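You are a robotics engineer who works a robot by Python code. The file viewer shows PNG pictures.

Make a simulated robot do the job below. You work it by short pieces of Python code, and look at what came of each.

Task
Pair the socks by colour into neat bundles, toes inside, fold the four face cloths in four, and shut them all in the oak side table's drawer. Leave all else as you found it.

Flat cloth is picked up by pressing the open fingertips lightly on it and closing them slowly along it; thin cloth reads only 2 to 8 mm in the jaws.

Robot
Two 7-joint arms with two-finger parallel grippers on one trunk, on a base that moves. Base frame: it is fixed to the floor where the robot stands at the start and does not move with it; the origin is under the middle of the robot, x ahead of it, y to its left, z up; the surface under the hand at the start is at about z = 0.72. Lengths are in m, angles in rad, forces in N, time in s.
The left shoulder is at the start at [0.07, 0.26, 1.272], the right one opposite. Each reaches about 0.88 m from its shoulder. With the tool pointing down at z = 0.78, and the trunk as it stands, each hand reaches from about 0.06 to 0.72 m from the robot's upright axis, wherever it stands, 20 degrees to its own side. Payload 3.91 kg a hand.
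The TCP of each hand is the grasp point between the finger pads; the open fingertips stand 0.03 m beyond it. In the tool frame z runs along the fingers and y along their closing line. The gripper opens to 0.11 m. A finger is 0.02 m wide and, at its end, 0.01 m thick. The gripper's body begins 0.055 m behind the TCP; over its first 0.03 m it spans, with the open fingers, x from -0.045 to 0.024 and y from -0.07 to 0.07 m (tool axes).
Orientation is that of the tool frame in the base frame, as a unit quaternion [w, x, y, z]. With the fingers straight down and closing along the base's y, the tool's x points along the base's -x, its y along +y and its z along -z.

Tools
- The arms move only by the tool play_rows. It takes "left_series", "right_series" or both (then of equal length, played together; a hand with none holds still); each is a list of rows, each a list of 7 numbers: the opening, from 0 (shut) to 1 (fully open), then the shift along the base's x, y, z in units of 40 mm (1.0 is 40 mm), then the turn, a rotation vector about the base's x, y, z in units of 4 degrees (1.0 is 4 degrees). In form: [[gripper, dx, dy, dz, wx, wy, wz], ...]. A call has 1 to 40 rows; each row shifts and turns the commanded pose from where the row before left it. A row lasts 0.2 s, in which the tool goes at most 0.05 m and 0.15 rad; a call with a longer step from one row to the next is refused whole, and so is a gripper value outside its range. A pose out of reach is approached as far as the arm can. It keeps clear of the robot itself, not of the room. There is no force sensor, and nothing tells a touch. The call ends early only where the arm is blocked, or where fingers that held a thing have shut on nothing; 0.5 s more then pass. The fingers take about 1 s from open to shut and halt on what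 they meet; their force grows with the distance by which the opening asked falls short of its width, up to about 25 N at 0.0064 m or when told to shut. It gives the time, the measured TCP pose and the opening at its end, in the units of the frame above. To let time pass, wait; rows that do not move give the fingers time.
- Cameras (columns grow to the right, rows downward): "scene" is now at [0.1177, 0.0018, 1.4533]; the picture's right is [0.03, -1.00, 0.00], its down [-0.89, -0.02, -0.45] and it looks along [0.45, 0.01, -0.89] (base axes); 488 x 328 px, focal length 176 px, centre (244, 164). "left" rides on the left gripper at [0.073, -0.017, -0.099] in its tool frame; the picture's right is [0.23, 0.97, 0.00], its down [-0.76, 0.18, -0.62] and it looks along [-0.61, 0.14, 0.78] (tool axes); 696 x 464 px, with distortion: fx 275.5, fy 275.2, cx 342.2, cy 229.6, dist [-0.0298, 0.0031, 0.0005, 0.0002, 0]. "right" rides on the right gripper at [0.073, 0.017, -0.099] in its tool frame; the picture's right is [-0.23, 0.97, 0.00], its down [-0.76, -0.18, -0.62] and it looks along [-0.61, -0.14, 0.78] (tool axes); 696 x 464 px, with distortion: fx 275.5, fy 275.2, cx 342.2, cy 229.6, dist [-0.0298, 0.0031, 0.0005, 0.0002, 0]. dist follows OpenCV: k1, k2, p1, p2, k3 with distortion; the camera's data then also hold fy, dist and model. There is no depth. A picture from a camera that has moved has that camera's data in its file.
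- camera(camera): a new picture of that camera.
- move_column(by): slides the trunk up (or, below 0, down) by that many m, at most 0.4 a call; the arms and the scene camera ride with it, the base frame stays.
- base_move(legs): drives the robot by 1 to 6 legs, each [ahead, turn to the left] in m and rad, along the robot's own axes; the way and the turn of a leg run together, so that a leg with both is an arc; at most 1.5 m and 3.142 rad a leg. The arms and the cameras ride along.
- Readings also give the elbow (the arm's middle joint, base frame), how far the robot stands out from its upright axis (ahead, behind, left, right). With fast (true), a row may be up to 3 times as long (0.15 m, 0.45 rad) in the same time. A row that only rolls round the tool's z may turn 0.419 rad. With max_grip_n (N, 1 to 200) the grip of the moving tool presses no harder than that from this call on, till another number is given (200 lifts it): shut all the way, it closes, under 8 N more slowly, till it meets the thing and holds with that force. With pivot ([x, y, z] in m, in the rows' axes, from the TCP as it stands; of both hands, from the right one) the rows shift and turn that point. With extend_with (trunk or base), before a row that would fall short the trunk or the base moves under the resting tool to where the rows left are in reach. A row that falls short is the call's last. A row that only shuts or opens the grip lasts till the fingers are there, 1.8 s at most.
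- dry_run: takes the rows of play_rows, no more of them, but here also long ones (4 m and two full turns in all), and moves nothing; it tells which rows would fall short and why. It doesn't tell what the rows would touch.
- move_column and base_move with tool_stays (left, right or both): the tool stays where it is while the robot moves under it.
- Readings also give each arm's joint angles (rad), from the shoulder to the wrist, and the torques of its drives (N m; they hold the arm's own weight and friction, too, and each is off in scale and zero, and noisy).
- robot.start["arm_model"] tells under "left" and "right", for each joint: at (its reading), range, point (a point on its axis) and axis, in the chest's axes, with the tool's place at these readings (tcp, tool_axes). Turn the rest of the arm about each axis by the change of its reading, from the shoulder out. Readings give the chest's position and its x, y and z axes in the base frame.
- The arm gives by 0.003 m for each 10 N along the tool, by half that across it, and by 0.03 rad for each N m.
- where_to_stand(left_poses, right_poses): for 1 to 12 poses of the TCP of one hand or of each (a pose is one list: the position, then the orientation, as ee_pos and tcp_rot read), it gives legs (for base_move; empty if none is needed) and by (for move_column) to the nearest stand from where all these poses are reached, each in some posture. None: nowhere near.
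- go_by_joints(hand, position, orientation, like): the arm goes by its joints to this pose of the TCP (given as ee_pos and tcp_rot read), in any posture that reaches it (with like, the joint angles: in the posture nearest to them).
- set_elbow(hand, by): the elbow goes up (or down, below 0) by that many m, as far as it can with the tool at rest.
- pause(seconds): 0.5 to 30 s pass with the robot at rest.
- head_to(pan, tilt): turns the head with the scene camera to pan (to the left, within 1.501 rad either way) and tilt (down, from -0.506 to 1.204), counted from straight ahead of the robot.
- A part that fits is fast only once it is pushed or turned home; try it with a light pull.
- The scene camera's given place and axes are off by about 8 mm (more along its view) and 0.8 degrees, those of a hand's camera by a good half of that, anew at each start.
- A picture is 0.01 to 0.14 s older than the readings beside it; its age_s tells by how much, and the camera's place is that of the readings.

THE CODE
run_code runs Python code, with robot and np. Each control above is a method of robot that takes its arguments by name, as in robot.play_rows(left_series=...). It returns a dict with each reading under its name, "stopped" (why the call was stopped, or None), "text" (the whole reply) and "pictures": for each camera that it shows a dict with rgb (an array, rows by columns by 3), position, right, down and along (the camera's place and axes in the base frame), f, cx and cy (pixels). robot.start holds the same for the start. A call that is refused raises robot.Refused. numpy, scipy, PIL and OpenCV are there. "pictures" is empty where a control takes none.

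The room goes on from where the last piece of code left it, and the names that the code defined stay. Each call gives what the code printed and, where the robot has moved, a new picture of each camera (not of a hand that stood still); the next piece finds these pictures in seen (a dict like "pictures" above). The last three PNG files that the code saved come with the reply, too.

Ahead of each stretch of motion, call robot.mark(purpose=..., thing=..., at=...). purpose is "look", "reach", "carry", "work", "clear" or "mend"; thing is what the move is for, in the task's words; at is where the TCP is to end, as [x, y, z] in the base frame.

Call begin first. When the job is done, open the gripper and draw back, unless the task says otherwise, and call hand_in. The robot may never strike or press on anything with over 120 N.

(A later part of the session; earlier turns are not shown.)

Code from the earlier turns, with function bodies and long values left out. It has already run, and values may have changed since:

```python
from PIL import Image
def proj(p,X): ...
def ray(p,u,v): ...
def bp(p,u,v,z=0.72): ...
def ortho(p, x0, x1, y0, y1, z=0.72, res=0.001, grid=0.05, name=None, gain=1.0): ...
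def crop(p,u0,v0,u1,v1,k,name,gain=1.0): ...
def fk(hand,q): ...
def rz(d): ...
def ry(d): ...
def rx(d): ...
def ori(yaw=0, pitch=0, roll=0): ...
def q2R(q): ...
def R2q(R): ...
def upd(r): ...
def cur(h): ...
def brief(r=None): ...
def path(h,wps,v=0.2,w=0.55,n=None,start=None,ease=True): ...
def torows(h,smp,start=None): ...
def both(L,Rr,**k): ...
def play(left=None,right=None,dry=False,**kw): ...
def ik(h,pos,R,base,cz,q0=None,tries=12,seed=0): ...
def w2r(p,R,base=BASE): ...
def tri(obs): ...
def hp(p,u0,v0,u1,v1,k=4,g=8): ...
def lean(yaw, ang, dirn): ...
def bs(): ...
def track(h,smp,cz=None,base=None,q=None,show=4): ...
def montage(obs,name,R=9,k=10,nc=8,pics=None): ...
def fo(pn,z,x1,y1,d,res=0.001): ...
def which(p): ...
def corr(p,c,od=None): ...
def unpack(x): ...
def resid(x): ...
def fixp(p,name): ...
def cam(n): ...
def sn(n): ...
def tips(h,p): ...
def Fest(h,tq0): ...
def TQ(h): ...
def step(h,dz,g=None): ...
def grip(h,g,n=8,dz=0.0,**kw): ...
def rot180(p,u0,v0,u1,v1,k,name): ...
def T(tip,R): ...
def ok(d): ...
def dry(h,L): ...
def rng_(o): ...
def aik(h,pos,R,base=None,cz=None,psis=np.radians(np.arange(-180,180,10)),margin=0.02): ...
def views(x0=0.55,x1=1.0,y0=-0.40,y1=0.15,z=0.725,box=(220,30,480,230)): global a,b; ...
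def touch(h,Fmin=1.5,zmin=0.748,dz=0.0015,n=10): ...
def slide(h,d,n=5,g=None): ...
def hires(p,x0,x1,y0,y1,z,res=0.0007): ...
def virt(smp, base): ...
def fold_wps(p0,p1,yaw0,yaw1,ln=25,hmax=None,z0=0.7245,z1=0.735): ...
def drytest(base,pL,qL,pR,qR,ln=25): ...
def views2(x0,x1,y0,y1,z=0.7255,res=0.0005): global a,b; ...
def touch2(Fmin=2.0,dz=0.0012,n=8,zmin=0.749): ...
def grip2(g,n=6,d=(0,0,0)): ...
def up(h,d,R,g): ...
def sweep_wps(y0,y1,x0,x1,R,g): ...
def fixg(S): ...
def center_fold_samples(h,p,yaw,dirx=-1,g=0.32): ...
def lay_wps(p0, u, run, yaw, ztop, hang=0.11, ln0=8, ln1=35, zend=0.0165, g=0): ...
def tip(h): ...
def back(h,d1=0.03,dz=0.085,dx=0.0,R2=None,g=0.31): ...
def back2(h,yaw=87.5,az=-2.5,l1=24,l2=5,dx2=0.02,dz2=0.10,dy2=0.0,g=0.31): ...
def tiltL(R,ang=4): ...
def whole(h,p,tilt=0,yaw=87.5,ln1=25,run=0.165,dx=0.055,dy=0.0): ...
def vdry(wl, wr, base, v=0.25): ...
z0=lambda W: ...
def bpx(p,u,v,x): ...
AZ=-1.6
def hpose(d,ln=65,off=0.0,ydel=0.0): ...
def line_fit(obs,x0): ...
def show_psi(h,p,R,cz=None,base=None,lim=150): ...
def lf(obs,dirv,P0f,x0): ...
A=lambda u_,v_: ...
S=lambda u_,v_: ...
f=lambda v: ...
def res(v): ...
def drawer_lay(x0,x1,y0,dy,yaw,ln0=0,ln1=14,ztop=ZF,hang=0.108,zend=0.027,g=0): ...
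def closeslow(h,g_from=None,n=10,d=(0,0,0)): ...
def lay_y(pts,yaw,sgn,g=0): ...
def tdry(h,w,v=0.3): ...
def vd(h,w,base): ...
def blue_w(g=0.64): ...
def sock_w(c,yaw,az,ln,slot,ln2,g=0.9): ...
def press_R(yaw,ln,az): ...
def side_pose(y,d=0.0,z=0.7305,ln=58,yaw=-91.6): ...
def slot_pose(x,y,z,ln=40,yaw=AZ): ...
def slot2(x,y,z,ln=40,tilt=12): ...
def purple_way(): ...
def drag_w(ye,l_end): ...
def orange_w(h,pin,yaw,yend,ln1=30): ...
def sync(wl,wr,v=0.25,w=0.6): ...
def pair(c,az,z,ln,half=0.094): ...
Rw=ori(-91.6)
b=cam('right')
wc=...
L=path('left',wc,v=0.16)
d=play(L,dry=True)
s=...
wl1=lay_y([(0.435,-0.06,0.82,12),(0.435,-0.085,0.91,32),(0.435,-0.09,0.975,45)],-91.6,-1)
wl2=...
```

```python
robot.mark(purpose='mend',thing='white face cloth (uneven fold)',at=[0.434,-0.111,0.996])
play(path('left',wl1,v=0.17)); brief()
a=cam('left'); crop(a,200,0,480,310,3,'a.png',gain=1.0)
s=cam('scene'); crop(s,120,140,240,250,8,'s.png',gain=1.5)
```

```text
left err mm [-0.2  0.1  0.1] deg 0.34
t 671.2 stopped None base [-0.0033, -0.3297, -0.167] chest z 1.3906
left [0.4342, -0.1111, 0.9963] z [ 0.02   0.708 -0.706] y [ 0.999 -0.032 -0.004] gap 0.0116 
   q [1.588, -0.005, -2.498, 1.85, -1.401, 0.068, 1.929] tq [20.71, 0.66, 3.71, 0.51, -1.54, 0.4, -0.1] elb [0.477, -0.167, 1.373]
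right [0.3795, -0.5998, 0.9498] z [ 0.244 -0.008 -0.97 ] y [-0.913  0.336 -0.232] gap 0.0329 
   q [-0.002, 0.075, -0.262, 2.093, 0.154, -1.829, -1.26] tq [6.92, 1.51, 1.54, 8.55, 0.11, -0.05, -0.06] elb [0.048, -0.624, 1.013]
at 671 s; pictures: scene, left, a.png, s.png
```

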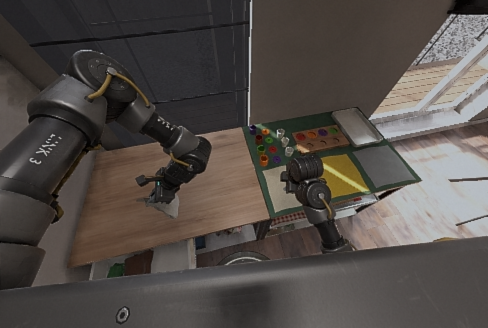

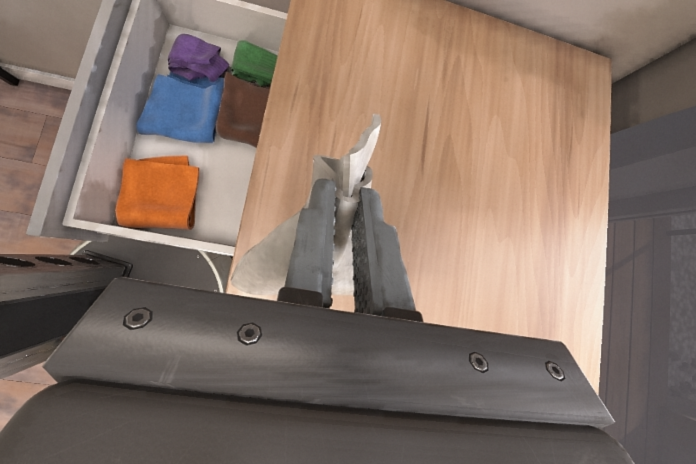

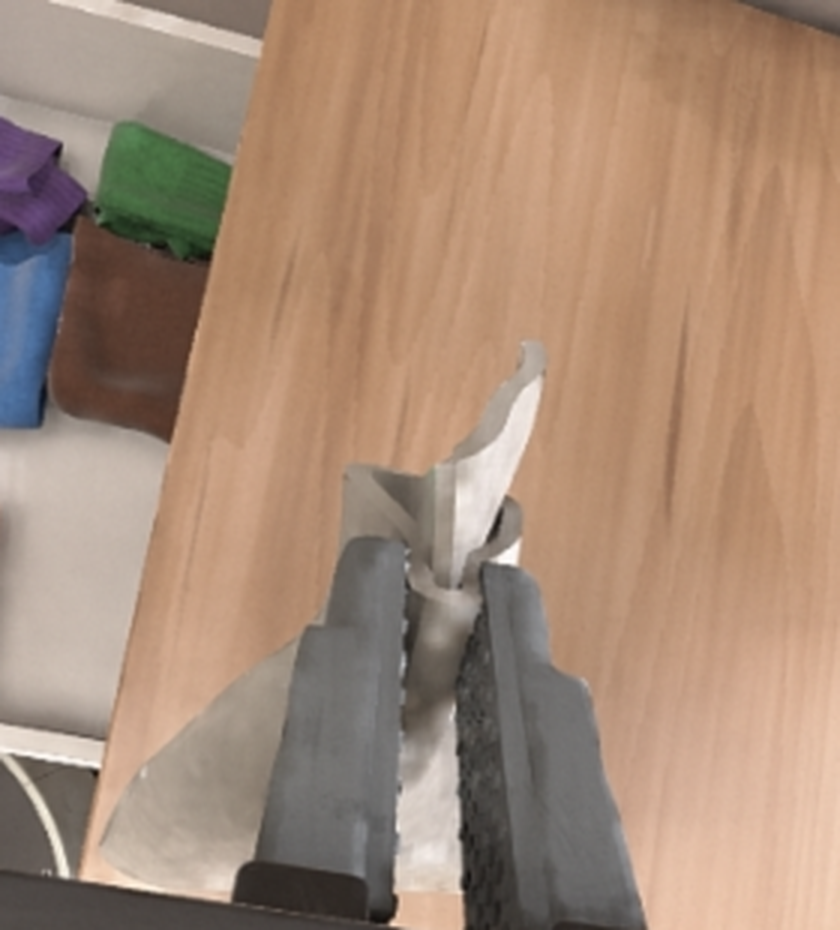

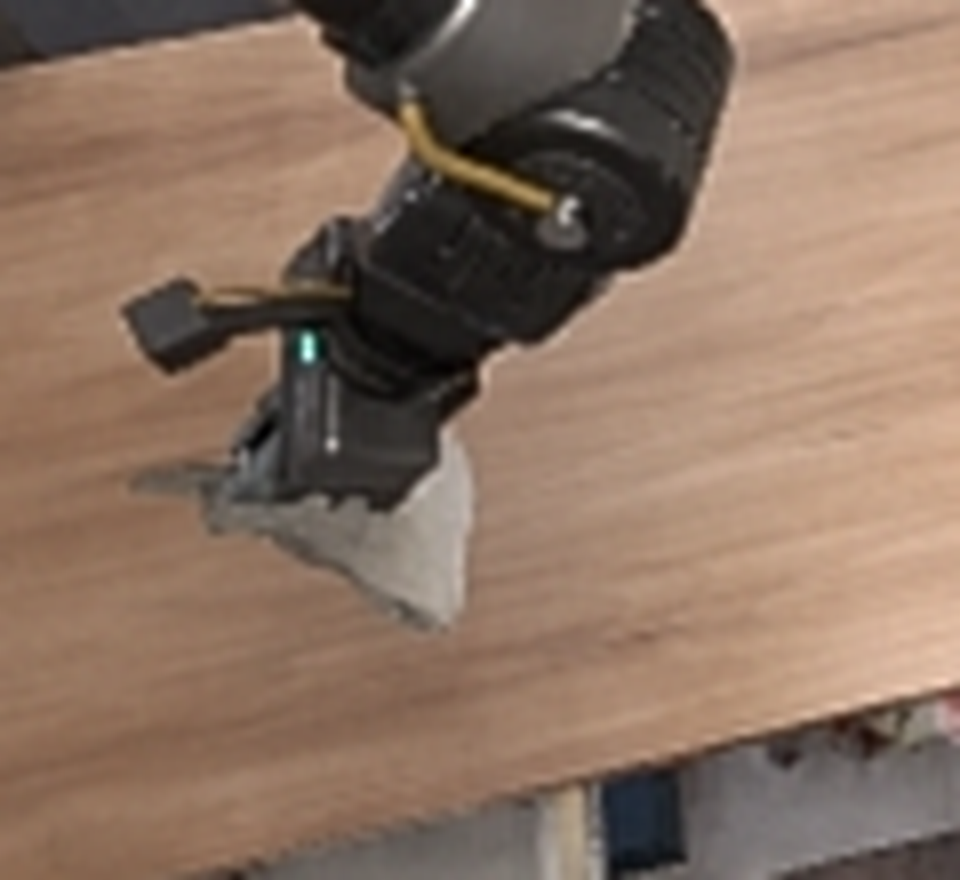

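```python
print(tri([(a,233,283),(s,120+440/8,140+628/8)]))
print(tip('left'))
for z in (0.95,0.9,0.85,0.8,0.75): print(z,bp(a,233,283,z=z).round(3),bp(s,175,218.5,z=z).round(3))
```

```text
(array([ 0.37048294, -0.14770899,  0.89706599]), [array([-2.3, -4.2]), array([ 0.7, -0.7])])
[ 0.43479282 -0.08986755  0.97511435]
0.95 [ 0.383 -0.144  0.95 ] [ 0.349 -0.161  0.95 ]
0.9 [ 0.373 -0.15   0.9  ] [ 0.367 -0.146  0.9  ]
0.85 [ 0.363 -0.156  0.85 ] [ 0.386 -0.13   0.85 ]
0.8 [ 0.353 -0.162  0.8  ] [ 0.404 -0.115  0.8  ]
0.75 [ 0.343 -0.168  0.75 ] [ 0.422 -0.099  0.75 ]
at 671 s; pictures: none, as the robot has not moved
```

```python
wd=lay_y([(0.44,-0.08,0.88,25),(0.45,-0.06,0.79,8),(0.455,-0.03,0.732,0)],-91.6,-1)
L=path('left',wd,v=0.18); d=play(L,dry=True)
if ok(d):
    robot.mark(purpose='mend',thing='white face cloth (uneven fold)',at=[0.455,-0.03,0.762])
    play(L)
    grip('left',0.5,n=4,dz=0.002)
    play(path('left',[(np.array([0.455,-0.03,0.80]),Rw,0.5),(np.array([0.455,-0.05,0.85]),Rw,0.5)],v=0.15)); brief()
    a=cam('left'); ortho(a,0.33,0.60,-0.26,0.06,z=0.73,name='a.png',res=0.0004)
    s=cam('scene'); ortho(s,0.33,0.60,-0.26,0.06,z=0.73,name='s.png',res=0.0005,gain=1.5)
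```

```text
dry: [10] every row is in reach
left err mm [0.3 0.4 0.5] deg 0.39
left err mm [-0.7  0.6  0.3] deg 0.39
t 682.8 stopped None base [-0.0033, -0.3297, -0.167] chest z 1.3909
left [0.4543, -0.0494, 0.8503] z [-0.003  0.006 -1.   ] y [ 1.    -0.025 -0.003] gap 0.0548 
   q [1.211, 0.784, -2.101, 1.689, -0.812, -0.335, 0.983] tq [17.64, 3.62, 5.81, 1.48, -0.12, 0.06, -0.04] elb [0.406, 0.117, 1.276]
right [0.3793, -0.6003, 0.9494] z [ 0.244 -0.005 -0.97 ] y [-0.912  0.338 -0.231] gap 0.0329 
   q [-0.002, 0.075, -0.262, 2.091, 0.154, -1.827, -1.26] tq [6.61, 0.82, 1.52, 8.58, 0.04, -0.11, -0.08] elb [0.048, -0.624, 1.013]
at 683 s; pictures: scene, left, a.png, s.png
```

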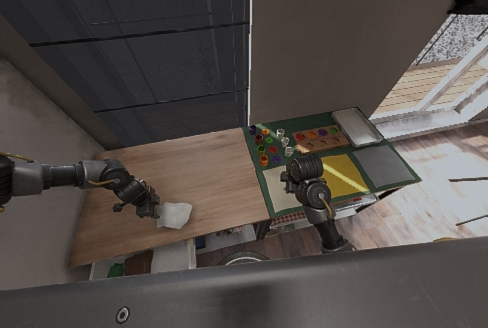

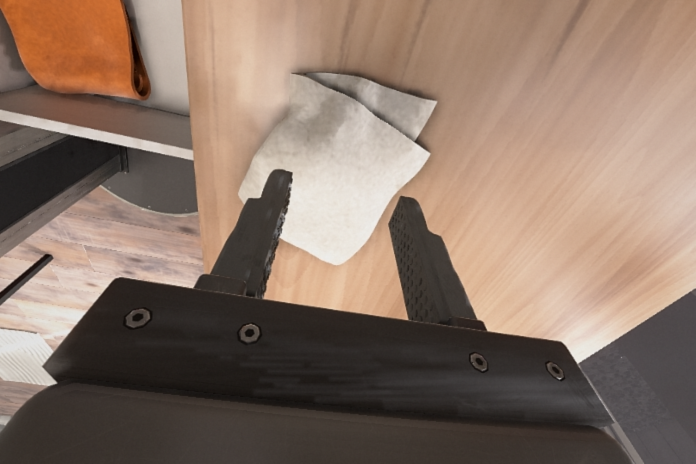

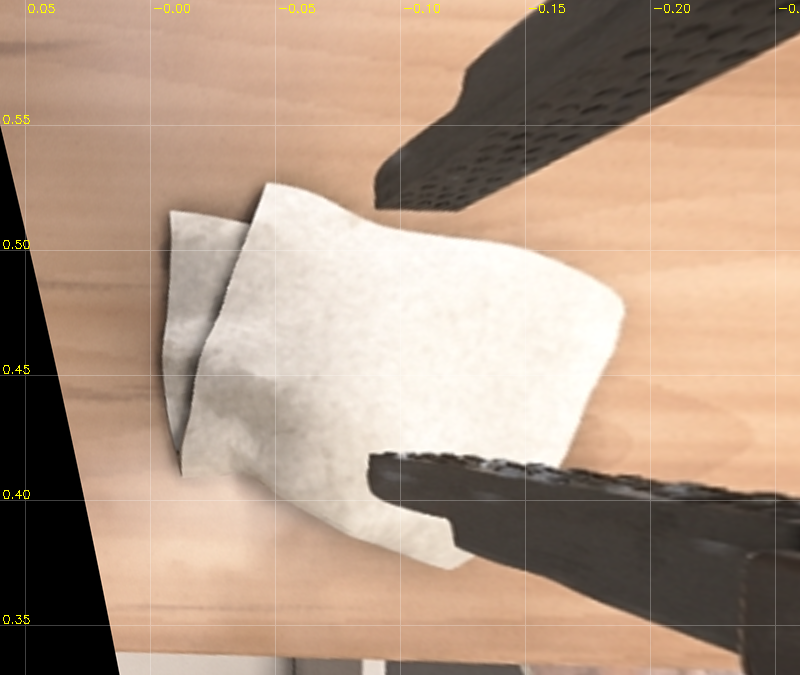

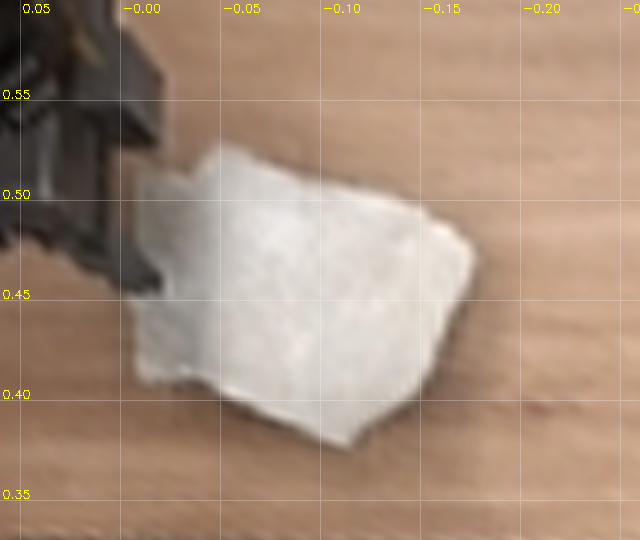

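```python
Rc=ori(-66); C=np.array([0.495,-0.060])
wp=[(np.array([C[0]-0.005,C[1],0.80]),Rc,0.33),(np.array([C[0],C[1],0.775]),Rc,0.33)]
def diag(p0,az,run,yw,hs=(0.31,0.22,0.11,0.014),ss=(0.12,0.42,0.74,1.0),ls=(5,12,20,25)):
    u=np.array([np.cos(np.radians(az)),np.sin(np.radians(az))]); out=[]
    for s_,h_,l_ in zip(ss,hs,ls):
        R=lean(yw,l_,az+180); xy=np.array(p0)+u*run*s_; out.append((T([xy[0],xy[1],0.7205+h_],R),R,0))
    return out
for az,p0,run,yw in [(-46.6,(0.39,-0.10),0.36,-136.6),(43.4,(0.39,-0.42),0.36,-46.6),(43.4,(0.39,-0.33),0.36,-46.6),(-136.6,(0.68,-0.14),0.38,-46.6)]:
    up=[(np.array([C[0],C[1],0.76]),Rc,0),(np.array([C[0]-0.02,C[1]-0.03,0.92]),Rc,0),(np.array([p0[0],p0[1],1.095]),ori(yw),0)]
    print(az,p0); tdry('left',wp+up+diag(p0,az,run,yw))
```

```text
-46.6 (0.39, -0.1)
left 20 left hand would fall short: row 18, 19, 20 (row 18: joint 3 at its end (1 is at the shoulder); short by 0.024 m and 0.017 rad; the last pose is in reach with the trunk moved by -0.35 m; with extend_with the robot looks for a place from which the rows are in reach)
43.4 (0.39, -0.42)
left 38 left hand would fall short: row 35, 36, 37, 38 (row 35: joint 3 at its end (1 is at the shoulder); short by 0.025 m and 0.017 rad; the last pose is in reach with the trunk moved by -0.15 m; with extend_with the robot looks for a place from which the rows are in reach)
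43.4 (0.39, -0.33)
left 36 left hand would fall short: row 33, 34, 35, 36 (row 33: joint 3 at its end (1 is at the shoulder); short by 0.019 m and 0.017 rad; the last pose is in reach with the trunk moved by -0.15 m; with extend_with the robot looks for a place from which the rows are in reach)
-136.6 (0.68, -0.14)
left 36 left hand would fall short: row 35 (row 35: the arm would meet the robot's body; short by 0.024 m and 0.017 rad; the last pose is in reach with the trunk moved by -0.05 m; with extend_with the robot looks for a place from which the rows are in reach)
at 683 s; pictures: scene
```

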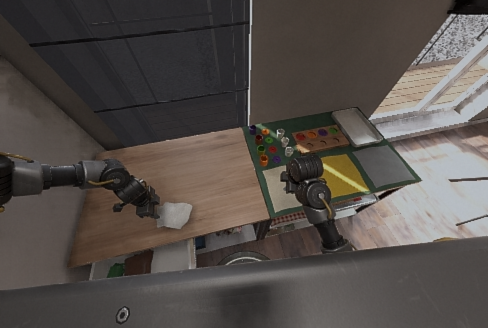

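```python
for az,pe,run,yw,ls in [(43.4,(0.615,-0.17),0.34,-46.6,(0,2,4,5)),(43.4,(0.615,-0.12),0.34,-46.6,(0,4,8,10)),(-46.6,(0.61,-0.38),0.34,-136.6,(0,2,4,5)),(-46.6,(0.61,-0.33),0.34,-136.6,(0,2,4,5))]:
    p0=np.array(pe)-run*np.array([np.cos(np.radians(az)),np.sin(np.radians(az))])
    up=[(np.array([C[0],C[1],0.76]),Rc,0),(np.array([C[0]-0.02,C[1]-0.03,0.92]),Rc,0),(np.array([p0[0],p0[1],1.085]),ori(yw),0)]
    print(az,p0.round(3)); tdry('left',wp+up+diag(p0,az,run,yw,ls=ls))
```

```text
43.4 [ 0.368 -0.404]
left 37 left hand would fall short: row 37 (row 37: joint 3 at its end (1 is at the shoulder); short by 0.006 m and 0.0 rad; another posture of the arm reaches the last pose; with extend_with the robot looks for a place from which the rows are in reach)
43.4 [ 0.368 -0.354]
left 36 left hand would fall short: row 36 (row 36: joint 3 at its end (1 is at the shoulder); short by 0.012 m and 0.0 rad; the last pose is in reach with the trunk moved by -0.1 m; with extend_with the robot looks for a place from which the rows are in reach)
-46.6 [ 0.376 -0.133]
left 20 left hand would fall short: row 19, 20 (row 19: joint 3 at its end (1 is at the shoulder); short by 0.01 m and 0.0 rad; the last pose is in reach with the trunk moved by -0.2 m; with extend_with the robot looks for a place from which the rows are in reach)
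-46.6 [ 0.376 -0.083]
left 20 left hand would fall short: row 20 (row 20: joint 3 at its end (1 is at the shoulder); short by 0.049 m and 0.0 rad; the last pose is in reach with the trunk moved by -0.15 m; with extend_with the robot looks for a place from which the rows are in reach)
at 683 s; pictures: scene
```

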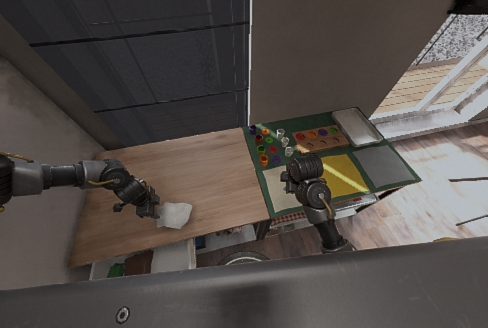

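```python
az=-136.6; yw=-226.6
for pe,run,ls in [((0.425,-0.385),0.36,(5,12,20,25)),((0.425,-0.35),0.36,(5,10,15,20))]:
    p0=np.array(pe)-run*np.array([np.cos(np.radians(az)),np.sin(np.radians(az))])
    up=[(np.array([C[0],C[1],0.76]),Rc,0),(np.array([C[0],C[1]-0.03,0.90]),ori(-80),0),(np.array([0.57,-0.10,1.03]),ori(-150),0),(np.array([p0[0],p0[1],1.09]),lean(yw,5,az+180),0)]
    print(az,p0.round(3)); tdry('left',wp+up); tdry('left',wp+up+diag(p0,az,run,yw,ls=ls))
```

```text
-136.6 [ 0.687 -0.138]
left 22 every row is in reach
left 29 left hand would fall short: row 29 (row 29: the arm would meet the robot's body; short by 0.019 m and 0.017 rad; another posture of the arm reaches the last pose; with extend_with the robot looks for a place from which the rows are in reach)
-136.6 [ 0.687 -0.103]
left 22 every row is in reach
left 29 every row is in reach
at 683 s; pictures: scene
```

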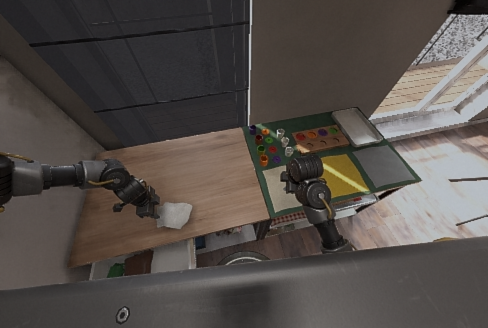

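```python
robot.mark(purpose='mend',thing='white face cloth (spread it by a corner)',at=[float(C[0]),float(C[1]),0.762])
play(path('left',wp,v=0.15))
a=cam('left'); ortho(a,0.42,0.58,-0.14,0.04,z=0.732,name='a.png',res=0.00025,grid=0.02)
brief()
```

```text
left err mm [ 0.3 -0.8 -0.5] deg 0.14
t 684.5 stopped None base [-0.0033, -0.3297, -0.167] chest z 1.3905
left [0.4953, -0.0608, 0.7745] z [-0.002  0.001 -1.   ] y [ 0.913  0.408 -0.001] gap 0.0359 
   q [1.044, 0.627, -2.021, 1.283, -0.728, -0.209, 1.248] tq [18.41, 4.97, 5.1, 0.73, -0.03, -0.1, -0.07] elb [0.408, 0.067, 1.217]
right [0.3793, -0.6, 0.9498] z [ 0.244 -0.008 -0.97 ] y [-0.912  0.337 -0.232] gap 0.0329 
   q [-0.002, 0.075, -0.262, 2.093, 0.154, -1.829, -1.26] tq [6.74, 0.87, 1.59, 8.61, 0.01, -0.05, -0.07] elb [0.048, -0.624, 1.013]
at 685 s; pictures: scene, left, a.png
```

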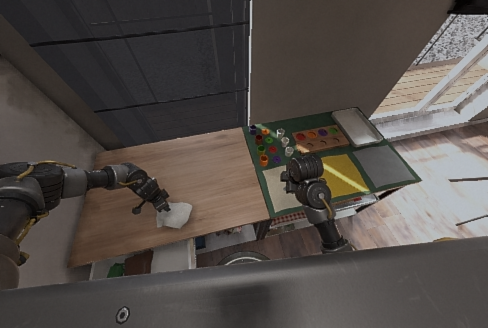

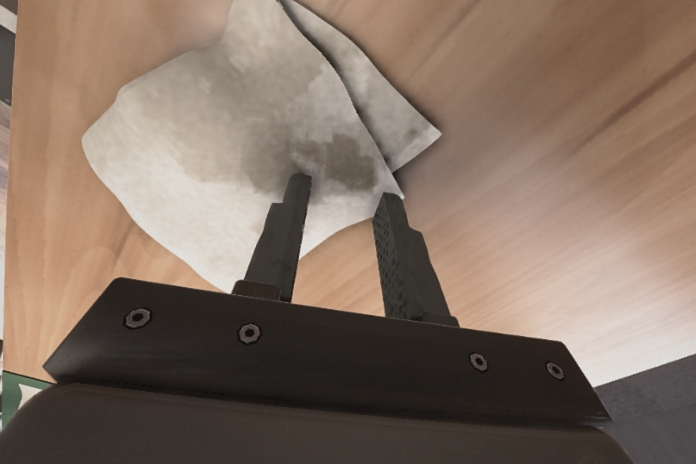

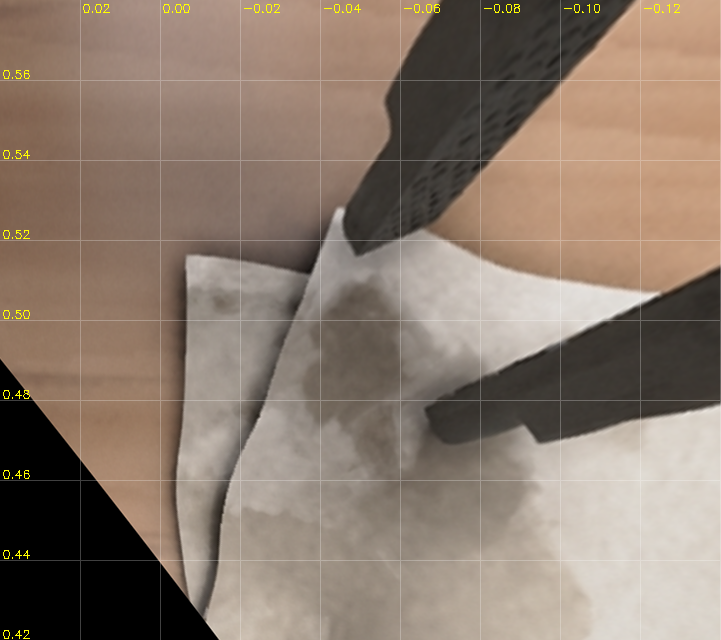

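```python
Rc2=lean(-66,6,204)
play(path('left',[(T([0.494,-0.060,0.735],Rc2),Rc2,0.35)],v=0.05,w=0.3))
tq0=touch('left',Fmin=1.8,zmin=0.754,dz=0.002,n=6); print(tip('left'))
```

```text
left err mm [ 0.4 -0.5  0.6] deg 0.24
touch [(np.float64(0.7638), 2.2)]
[ 0.49400824 -0.06053298  0.73395994]
at 686 s; pictures: scene, left
```

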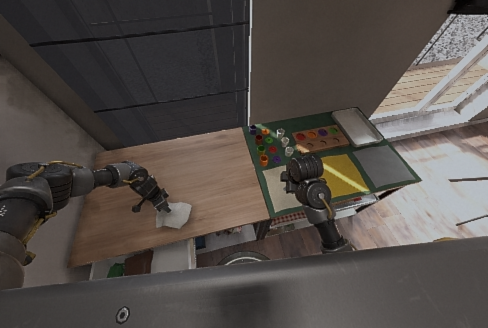

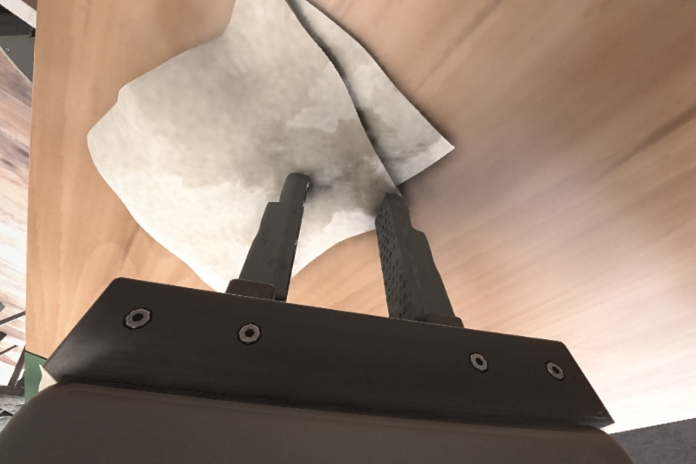

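```python
step('left',-0.003); print(tip('left'),Fest('left',tq0))
closeslow('left',n=6); brief()
```

```text
[ 0.49407591 -0.06078315  0.73166527] 4.168368970265731
t 690.8 stopped None base [-0.0033, -0.3297, -0.167] chest z 1.3905
left [0.4966, -0.0593, 0.7614] z [-0.096 -0.045 -0.994] y [ 0.909  0.402 -0.106] gap 0.0051 
   q [1.019, 0.583, -2.012, 1.127, -0.749, -0.028, 1.178] tq [17.41, 4.2, 4.17, -0.01, 0.13, -0.05, -0.06] elb [0.408, 0.052, 1.205]
right [0.379, -0.6002, 0.9497] z [ 0.245 -0.007 -0.969] y [-0.911  0.339 -0.233] gap 0.0329 
   q [-0.002, 0.075, -0.262, 2.093, 0.154, -1.829, -1.26] tq [6.5, 0.9, 1.76, 8.4, 0.03, -0.06, -0.03] elb [0.048, -0.624, 1.013]
at 691 s; pictures: scene, left
```

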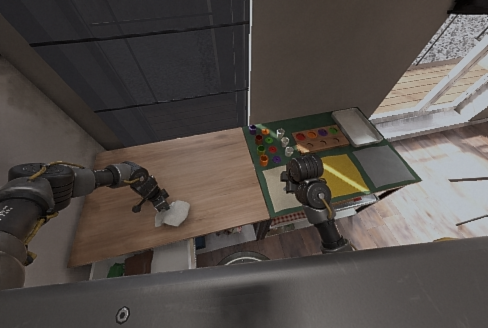

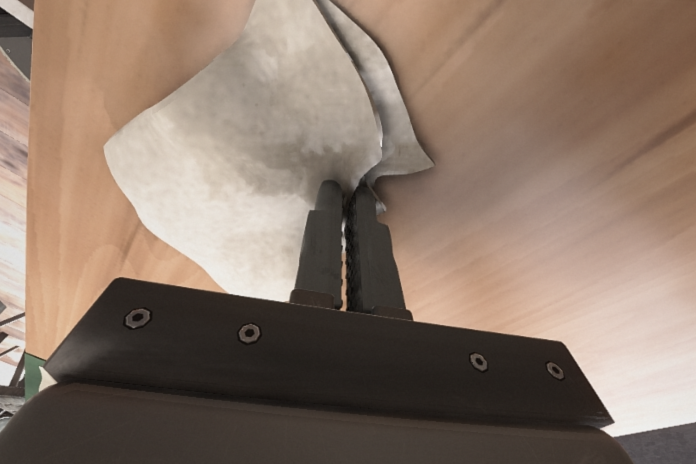

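```python
pe=(0.425,-0.35); run=0.36; p0=np.array(pe)-run*np.array([np.cos(np.radians(az)),np.sin(np.radians(az))])
up=[(np.array([0.49,-0.068,0.82]),Rc,0),(np.array([0.49,-0.10,0.92]),ori(-80),0),(np.array([0.57,-0.10,1.04]),ori(-150),0),(np.array([p0[0],p0[1],1.10]),lean(yw,5,az+180),0)]
L=path('left',up,v=0.16,w=0.65); d=play(L,dry=True)
if ok(d):
    robot.mark(purpose='mend',thing='white face cloth (spread it by a corner)',at=[float(p0[0]),float(p0[1]),1.10])
    play(L); brief()
    s=cam('scene'); crop(s,130,90,260,220,7,'s.png',gain=1.5)
```

```text
dry: [30] every row is in reach
left err mm [ 0.4  1.3 -1.8] deg 0.15
t 697.4 stopped None base [-0.0033, -0.3297, -0.167] chest z 1.3907
left [0.687, -0.1013, 1.0982] z [ 0.064  0.057 -0.996] y [-0.723 -0.685 -0.086] gap 0.0046 
   q [1.775, 0.443, -2.217, 1.178, -1.121, 0.291, -1.461] tq [25.33, -1.73, 6.28, -3.37, 0.03, -0.02, -0.12] elb [0.474, -0.004, 1.444]
right [0.3794, -0.5997, 0.9497] z [ 0.244 -0.008 -0.97 ] y [-0.912  0.337 -0.232] gap 0.0329 
   q [-0.002, 0.075, -0.262, 2.093, 0.154, -1.829, -1.26] tq [6.34, 0.61, 1.56, 8.59, 0.02, -0.05, -0.06] elb [0.048, -0.624, 1.013]
at 697 s; pictures: scene, left, s.png
```

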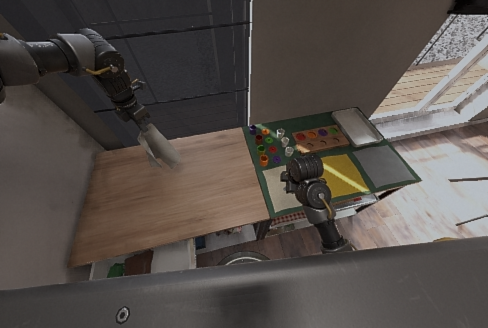

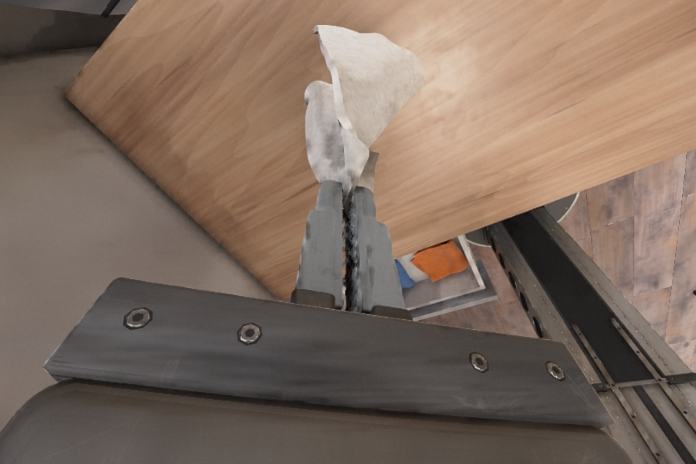

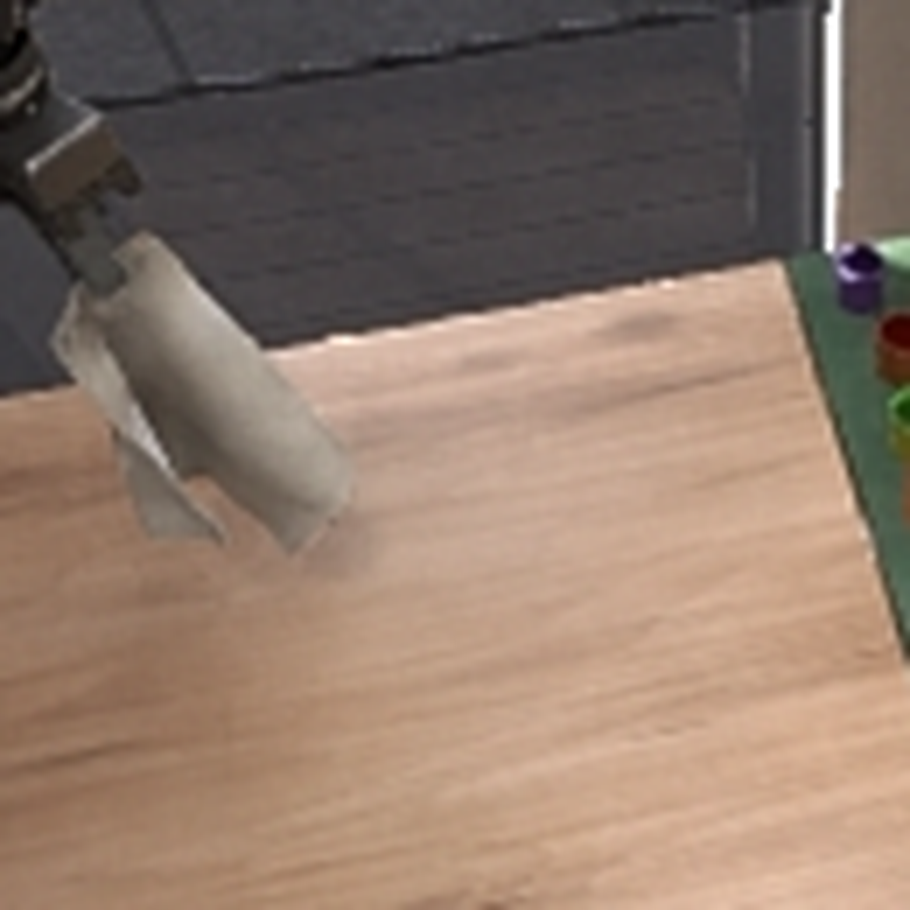

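```python
t=tip('left'); s=cam('scene'); a=cam('left')
for dz in (0,0.1,0.2,0.25,0.3,0.33): print(dz,((proj(s,t-[0,0,dz])[0]-[130,90])*7).round(0),proj(a,t-[0,0,dz])[0].round(0))
crop(a,270,0,450,230,4,'a.png'); crop(s,130,115,195,180,14,'s.png',gain=1.7)
b=cam('right')
```

```text
0 [100. 278.] [339. 198.]
0.1 [177. 390.] [350. 136.]
0.2 [239. 480.] [356. 106.]
0.25 [265. 518.] [357.  97.]
0.3 [289. 553.] [359.  89.]
0.33 [303. 573.] [360.  85.]
at 701 s; pictures: a.png, s.png
```

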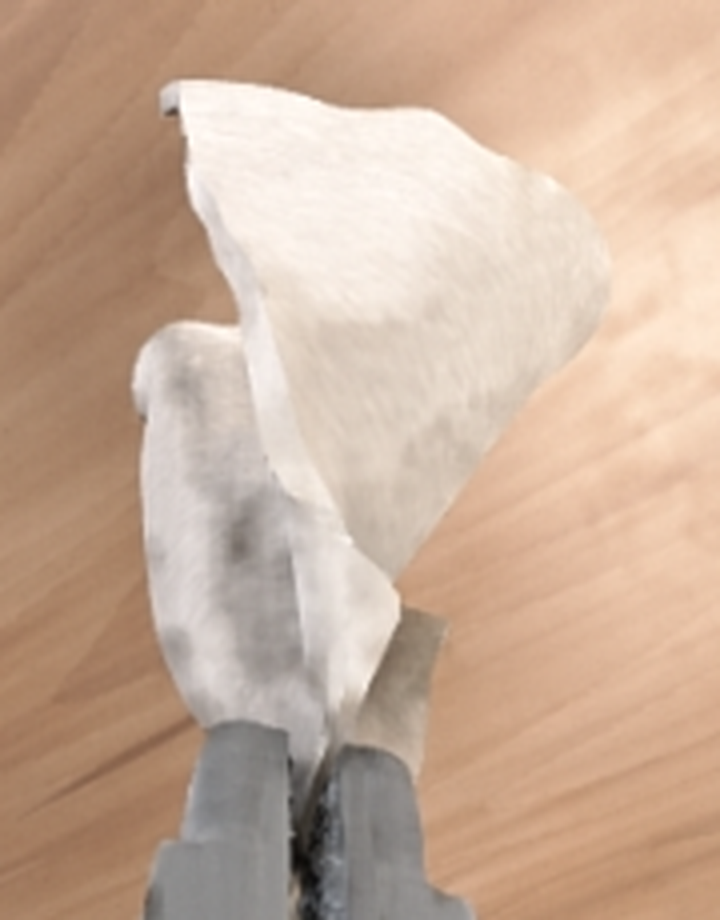

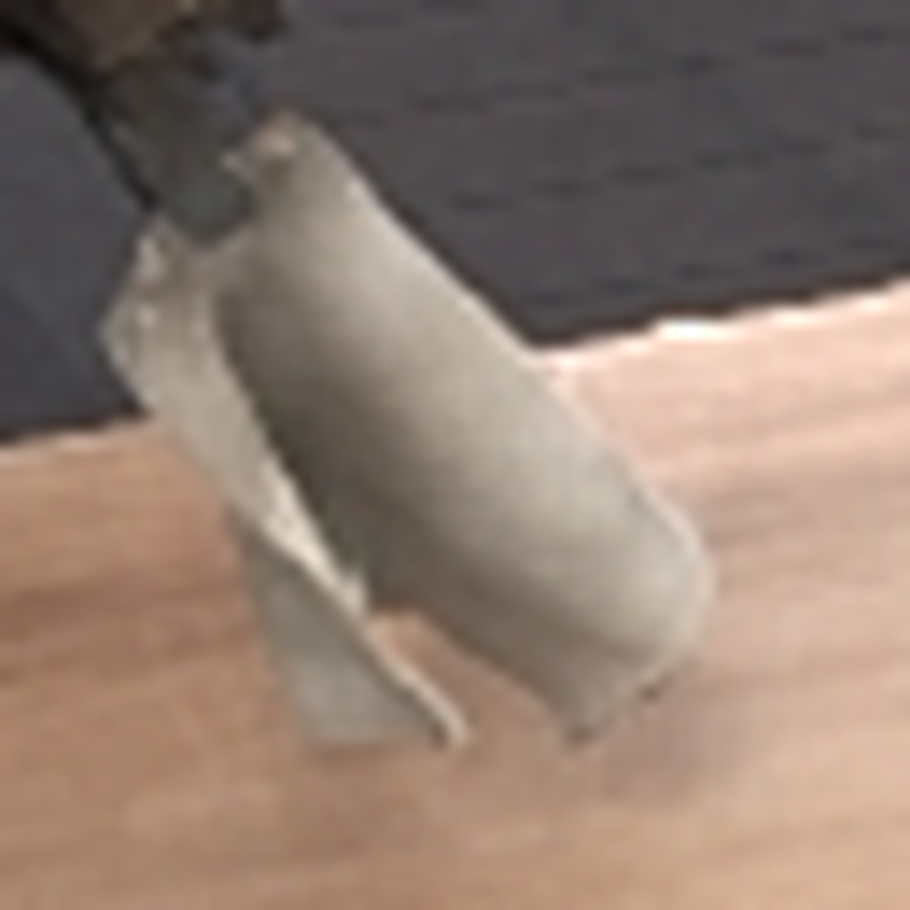

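```python
wdg=diag(p0,az,run,yw,hs=(0.29,0.19,0.09,0.016),ss=(0.10,0.40,0.72,1.0),ls=(5,10,15,20))
L=path('left',wdg,v=0.17); d=play(L,dry=True)
if ok(d):
    robot.mark(purpose='mend',thing='white face cloth (spread it by a corner)',at=[float(x) for x in wdg[-1][0]])
    play(L); brief()
    s=cam('scene'); ortho(s,0.33,0.76,-0.52,0.0,z=0.725,name='s.png',res=0.0006,gain=1.5)
```

```text
dry: [18] every row is in reach
left err mm [-0.  -0.7  0.6] deg 0.27
t 707.0 stopped None base [-0.0033, -0.3297, -0.167] chest z 1.3905
left [0.4175, -0.3577, 0.7653] z [ 0.244  0.234 -0.941] y [-0.683 -0.647 -0.338] gap 0.0046 
   q [0.941, -0.204, -2.11, 0.944, -1.127, -0.567, -0.906] tq [18.08, -5.65, 4.45, 1.47, -0.41, -0.23, -0.03] elb [0.372, -0.233, 1.163]
right [0.3795, -0.6002, 0.9496] z [ 0.244 -0.008 -0.97 ] y [-0.912  0.337 -0.232] gap 0.0329 
   q [-0.002, 0.075, -0.262, 2.093, 0.154, -1.829, -1.26] tq [6.5, 0.48, 1.67, 8.27, 0.03, 0.0, -0.03] elb [0.048, -0.624, 1.013]
at 707 s; pictures: scene, left, s.png
```

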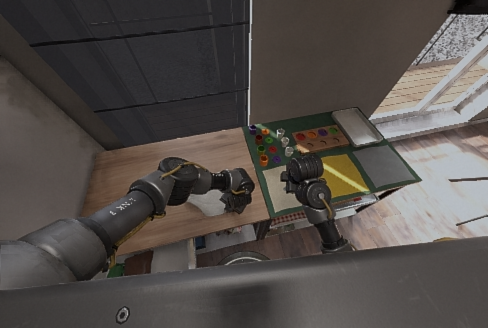

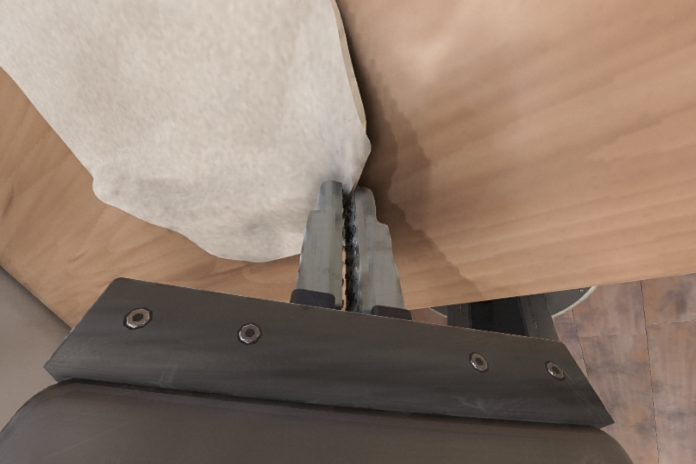

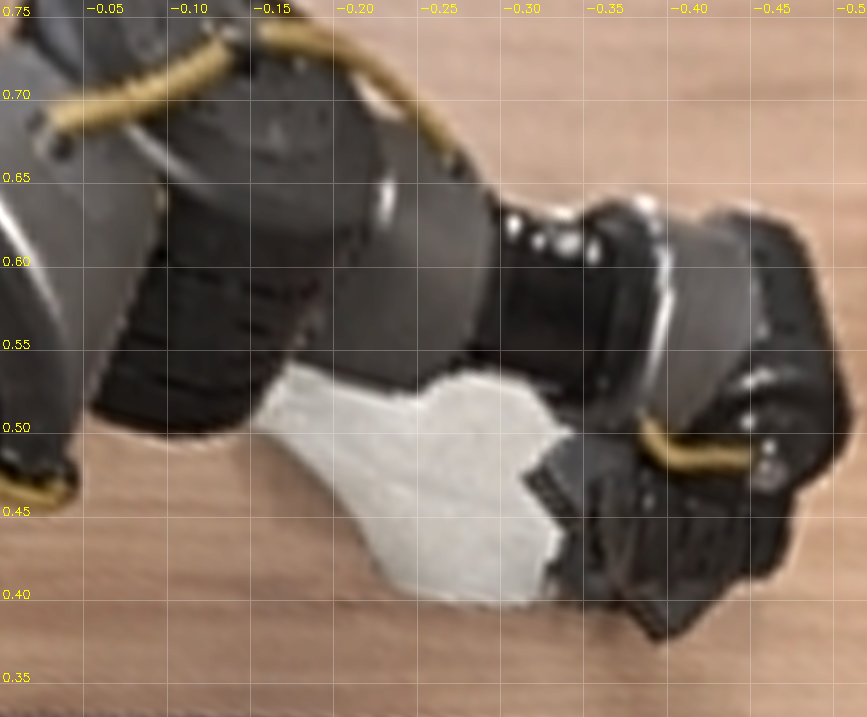

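```python
views2(0.33,0.76,-0.52,0.0,res=0.0006); Image.fromarray(b['rgb']).save('c.png')
```

```text
at 707 s; pictures: a.png, b.png, c.png
```

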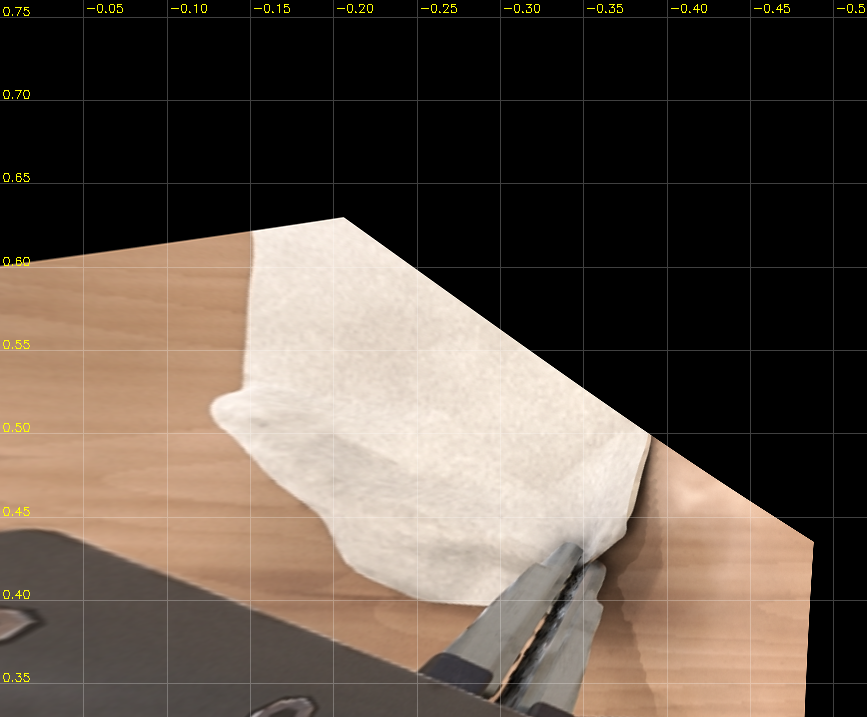

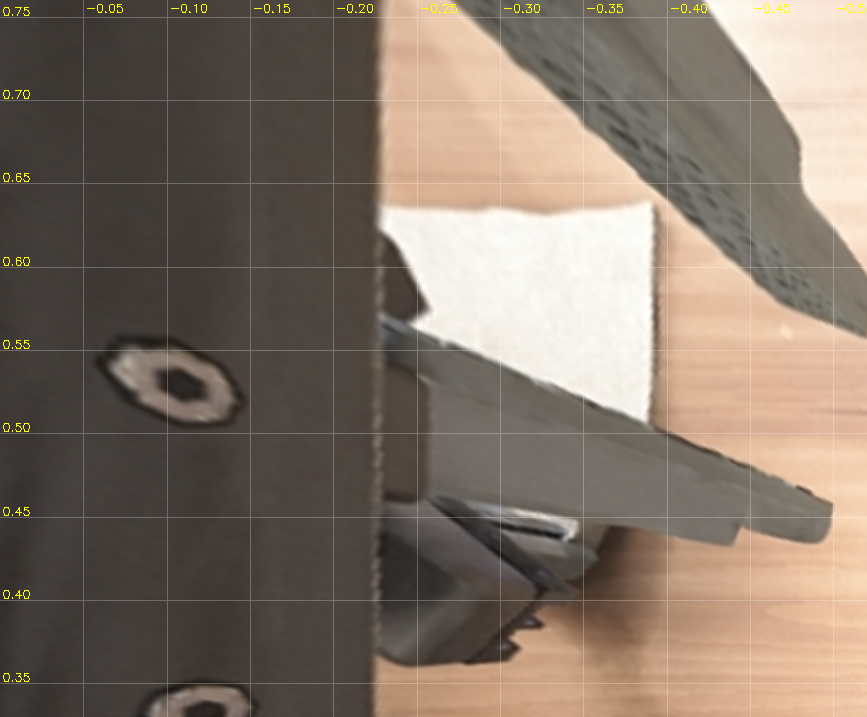

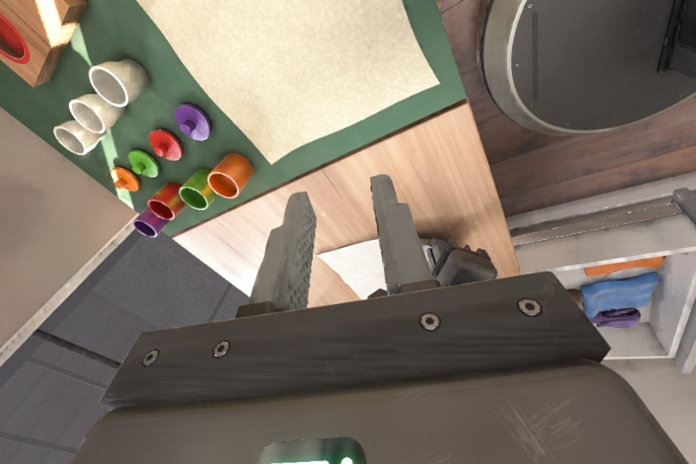

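```python
t=tip('left')
R1=lean(yw,14,az+180)
wl=[(T(t+[-0.004,-0.004,0.025],R1),R1,0.3),(np.array([0.45,-0.27,0.85]),ori(-180),0.36),(np.array([0.50,-0.14,0.87]),lean(-100,5,AZ),0.38)]
tdry('left',wl)
Rp=ori(88.4)
wr=[(np.array([0.50,-0.42,0.86]),lean(85,8,AZ),0.38),(np.array([0.52,-0.362,0.79]),Rp,0.38),(np.array([0.52,-0.362,0.755]),Rp,0.38),(np.array([0.52,-0.46,0.76]),Rp,0.38)]
for cz in (1.39,1.34,1.30):
    print(cz); show_psi('right',wr[2][0],Rp,cz=cz); show_psi('right',wr[3][0],Rp,cz=cz); show_psi('left',np.array([0.52,-0.275,0.755]),ori(-91.6),cz=cz)
    Rl=lean(-91.6,30,AZ); show_psi('left',np.array([0.37,-0.275,0.763]),Rl,cz=cz)
```

```text
left 21 every row is in reach
1.39
[ 0.52  -0.362  0.755] []
[ 0.52 -0.46  0.76] [(-20, 0.51, -1.01, -1.9, [0.27, -0.5, 1.12]), (0, 0.0, -1.18, -1.3, [0.26, -0.53, 1.1]), (20, -0.51, -1.01, -0.7, [0.29, -0.56, 1.12])]
[ 0.52  -0.275  0.755] [(-20, 0.72, -1.2, -2.0, [0.26, -0.22, 1.07]), (0, -0.0, -1.34, -1.2, [0.25, -0.15, 1.05]), (20, -0.72, -1.2, -0.4, [0.3, -0.11, 1.07]), (40, -0.95, -0.95, 0.1, [0.35, -0.1, 1.09]), (60, -1.01, -0.68, 0.4, [0.38, -0.11, 1.12]), (80, -0.99, -0.41, 0.6, [0.4, -0.12, 1.15]), (100, -0.9, -0.18, 0.9, [0.41, -0.13, 1.17]), (120, -0.74, 0.01, 1.1, [0.43, -0.14, 1.19])]
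[ 0.37  -0.275  0.763] [(-40, 0.65, -0.71, -1.8, [0.02, -0.16, 1.03]), (-20, 0.75, -0.82, -1.5, [0.05, -0.1, 1.02]), (0, 0.81, -0.93, -1.3, [0.09, -0.06, 1.01]), (20, 0.82, -1.04, -1.0, [0.14, -0.03, 1.02]), (40, 0.76, -1.13, -0.8, [0.19, -0.01, 1.03]), (60, 0.6, -1.21, -0.4, [0.24, 0.0, 1.05]), (80, 0.24, -1.28, 0.1, [0.3, -0.0, 1.07]), (100, -0.6, -1.22, 1.3, [0.38, -0.08, 1.13]), (120, -0.82, -1.04, 1.9, [0.41, -0.17, 1.17])]
1.34
[ 0.52  -0.362  0.755] [(0, -0.0, -1.26, -1.1, [0.26, -0.48, 1.07]), (20, -0.59, -1.05, -0.5, [0.3, -0.5, 1.11])]
[ 0.52 -0.46  0.76] [(0, 0.0, -1.42, -1.3, [0.23, -0.54, 1.03]), (20, -0.85, -1.2, -0.4, [0.28, -0.58, 1.06]), (40, -1.03, -0.9, -0.0, [0.31, -0.58, 1.1]), (60, -1.08, -0.59, 0.2, [0.33, -0.57, 1.12]), (80, -1.08, -0.3, 0.4, [0.34, -0.56, 1.14]), (100, -1.0, -0.04, 0.7, [0.35, -0.56, 1.15]), (120, -0.85, 0.17, 1.0, [0.36, -0.56, 1.17])]
[ 0.52  -0.275  0.755] [(-20, 1.14, -1.28, -2.4, [0.26, -0.23, 1.02]), (20, -1.14, -1.28, 0.0, [0.32, -0.1, 1.02]), (40, -1.24, -1.0, 0.3, [0.36, -0.09, 1.05]), (60, -1.22, -0.73, 0.6, [0.39, -0.08, 1.08]), (80, -1.13, -0.47, 0.8, [0.42, -0.09, 1.12]), (100, -0.99, -0.24, 1.0, [0.44, -0.1, 1.15]), (120, -0.79, -0.05, 1.2, [0.45, -0.12, 1.19])]
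[ 0.37  -0.275  0.763] [(-40, 0.83, -0.82, -2.0, [0.01, -0.17, 0.98]), (-20, 0.97, -0.92, -1.8, [0.05, -0.11, 0.97]), (0, 1.08, -1.04, -1.5, [0.1, -0.06, 0.96]), (20, 1.13, -1.16, -1.3, [0.15, -0.03, 0.97]), (40, 1.1, -1.27, -1.0, [0.21, -0.01, 0.98]), (60, 0.92, -1.35, -0.7, [0.26, 0.0, 1.0]), (100, -1.13, -1.19, 1.8, [0.41, -0.12, 1.11]), (120, -1.07, -1.03, 2.2, [0.42, -0.19, 1.15])]
1.3
[ 0.52  -0.362  0.755] [(20, -0.88, -1.19, -0.2, [0.3, -0.52, 1.06]), (40, -1.02, -0.86, 0.1, [0.33, -0.5, 1.1])]
[ 0.52 -0.46  0.76] [(20, -1.15, -1.25, -0.1, [0.29, -0.59, 1.03]), (40, -1.24, -0.95, 0.2, [0.32, -0.6, 1.06]), (60, -1.25, -0.64, 0.4, [0.34, -0.6, 1.09]), (80, -1.19, -0.35, 0.6, [0.35, -0.6, 1.12]), (100, -1.07, -0.09, 0.8, [0.37, -0.59, 1.14]), (120, -0.88, 0.12, 1.1, [0.38, -0.58, 1.17])]
[ 0.52  -0.275  0.755] [(0, 0.0, -1.66, -1.2, [0.24, -0.14, 0.95]), (60, -1.38, -0.73, 0.8, [0.4, -0.07, 1.06]), (80, -1.24, -0.47, 0.9, [0.43, -0.07, 1.1]), (100, -1.06, -0.25, 1.1, [0.45, -0.08, 1.14]), (120, -0.84, -0.07, 1.3, [0.47, -0.11, 1.18])]
[ 0.37  -0.275  0.763] [(-40, 1.01, -0.87, -2.2, [0.01, -0.18, 0.95]), (-20, 1.21, -0.98, -2.0, [0.05, -0.12, 0.93]), (0, 1.4, -1.09, -1.9, [0.11, -0.08, 0.92]), (120, -1.25, -1.0, 2.4, [0.43, -0.21, 1.14])]
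at 707 s; pictures: scene
```

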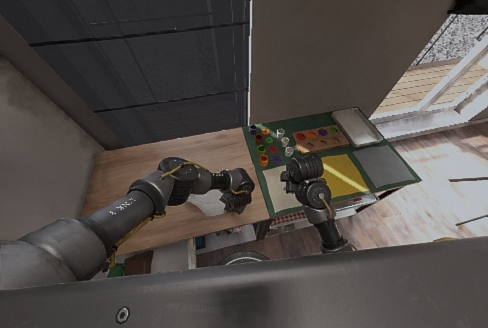

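```python
wl=[(T(t+[-0.004,-0.004,0.025],R1),R1,0.3),(np.array([0.45,-0.27,0.86]),ori(-180),0.36),(np.array([0.51,-0.13,0.915]),lean(-95,3,AZ),0.38)]
robot.mark(purpose='clear',thing='white face cloth',at=[0.51,-0.13,0.915])
grip('left',0.24,n=2,dz=0.002)
L=path('left',wl,v=0.2,w=0.7); d=play(L,dry=True)
if ok(d):
    play(L)
    robot.mark(purpose='mend',thing='white face cloth (unroll the tucked corner)',at=[0.52,-0.362,0.79])
    upd(robot.move_column(by=-0.055)); brief()
    s=cam('scene'); ortho(s,0.33,0.72,-0.52,-0.05,z=0.725,name='s.png',res=0.0006,gain=1.5)
    a=cam('left'); ortho(a,0.33,0.72,-0.52,-0.05,z=0.725,name='a.png',res=0.0005)
    tdry('right',wr)
```

```text
dry: [21] every row is in reach
left err mm [-0.5  0.6 -0.3] deg 0.29
t 713.9 stopped None base [-0.0033, -0.3297, -0.167] chest z 1.3364
left [0.5098, -0.1296, 0.8603] z [ 0.048  0.001 -0.999] y [ 0.995 -0.089  0.048] gap 0.0427 
   q [1.11, 0.679, -1.595, 1.656, -1.251, -0.422, 0.988] tq [19.11, 2.91, 7.16, 1.78, 0.13, -0.09, -0.07] elb [0.419, 0.08, 1.196]
right [0.3794, -0.5997, 0.8953] z [ 0.244 -0.008 -0.97 ] y [-0.912  0.337 -0.232] gap 0.0329 
   q [-0.002, 0.077, -0.262, 2.091, 0.154, -1.829, -1.26] tq [6.28, 1.03, 1.83, 7.96, 0.1, 0.03, -0.08] elb [0.048, -0.624, 0.958]
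right 12 right hand would fall short: row 6, 7, 8, 9 (row 6: the arm would meet the robot's body; short by 0.019 m and 0.035 rad; another posture of the arm reaches the last pose; with extend_with the robot looks for a place from which the rows are in reach)
at 714 s; pictures: scene, right, left, s.png, a.png
```

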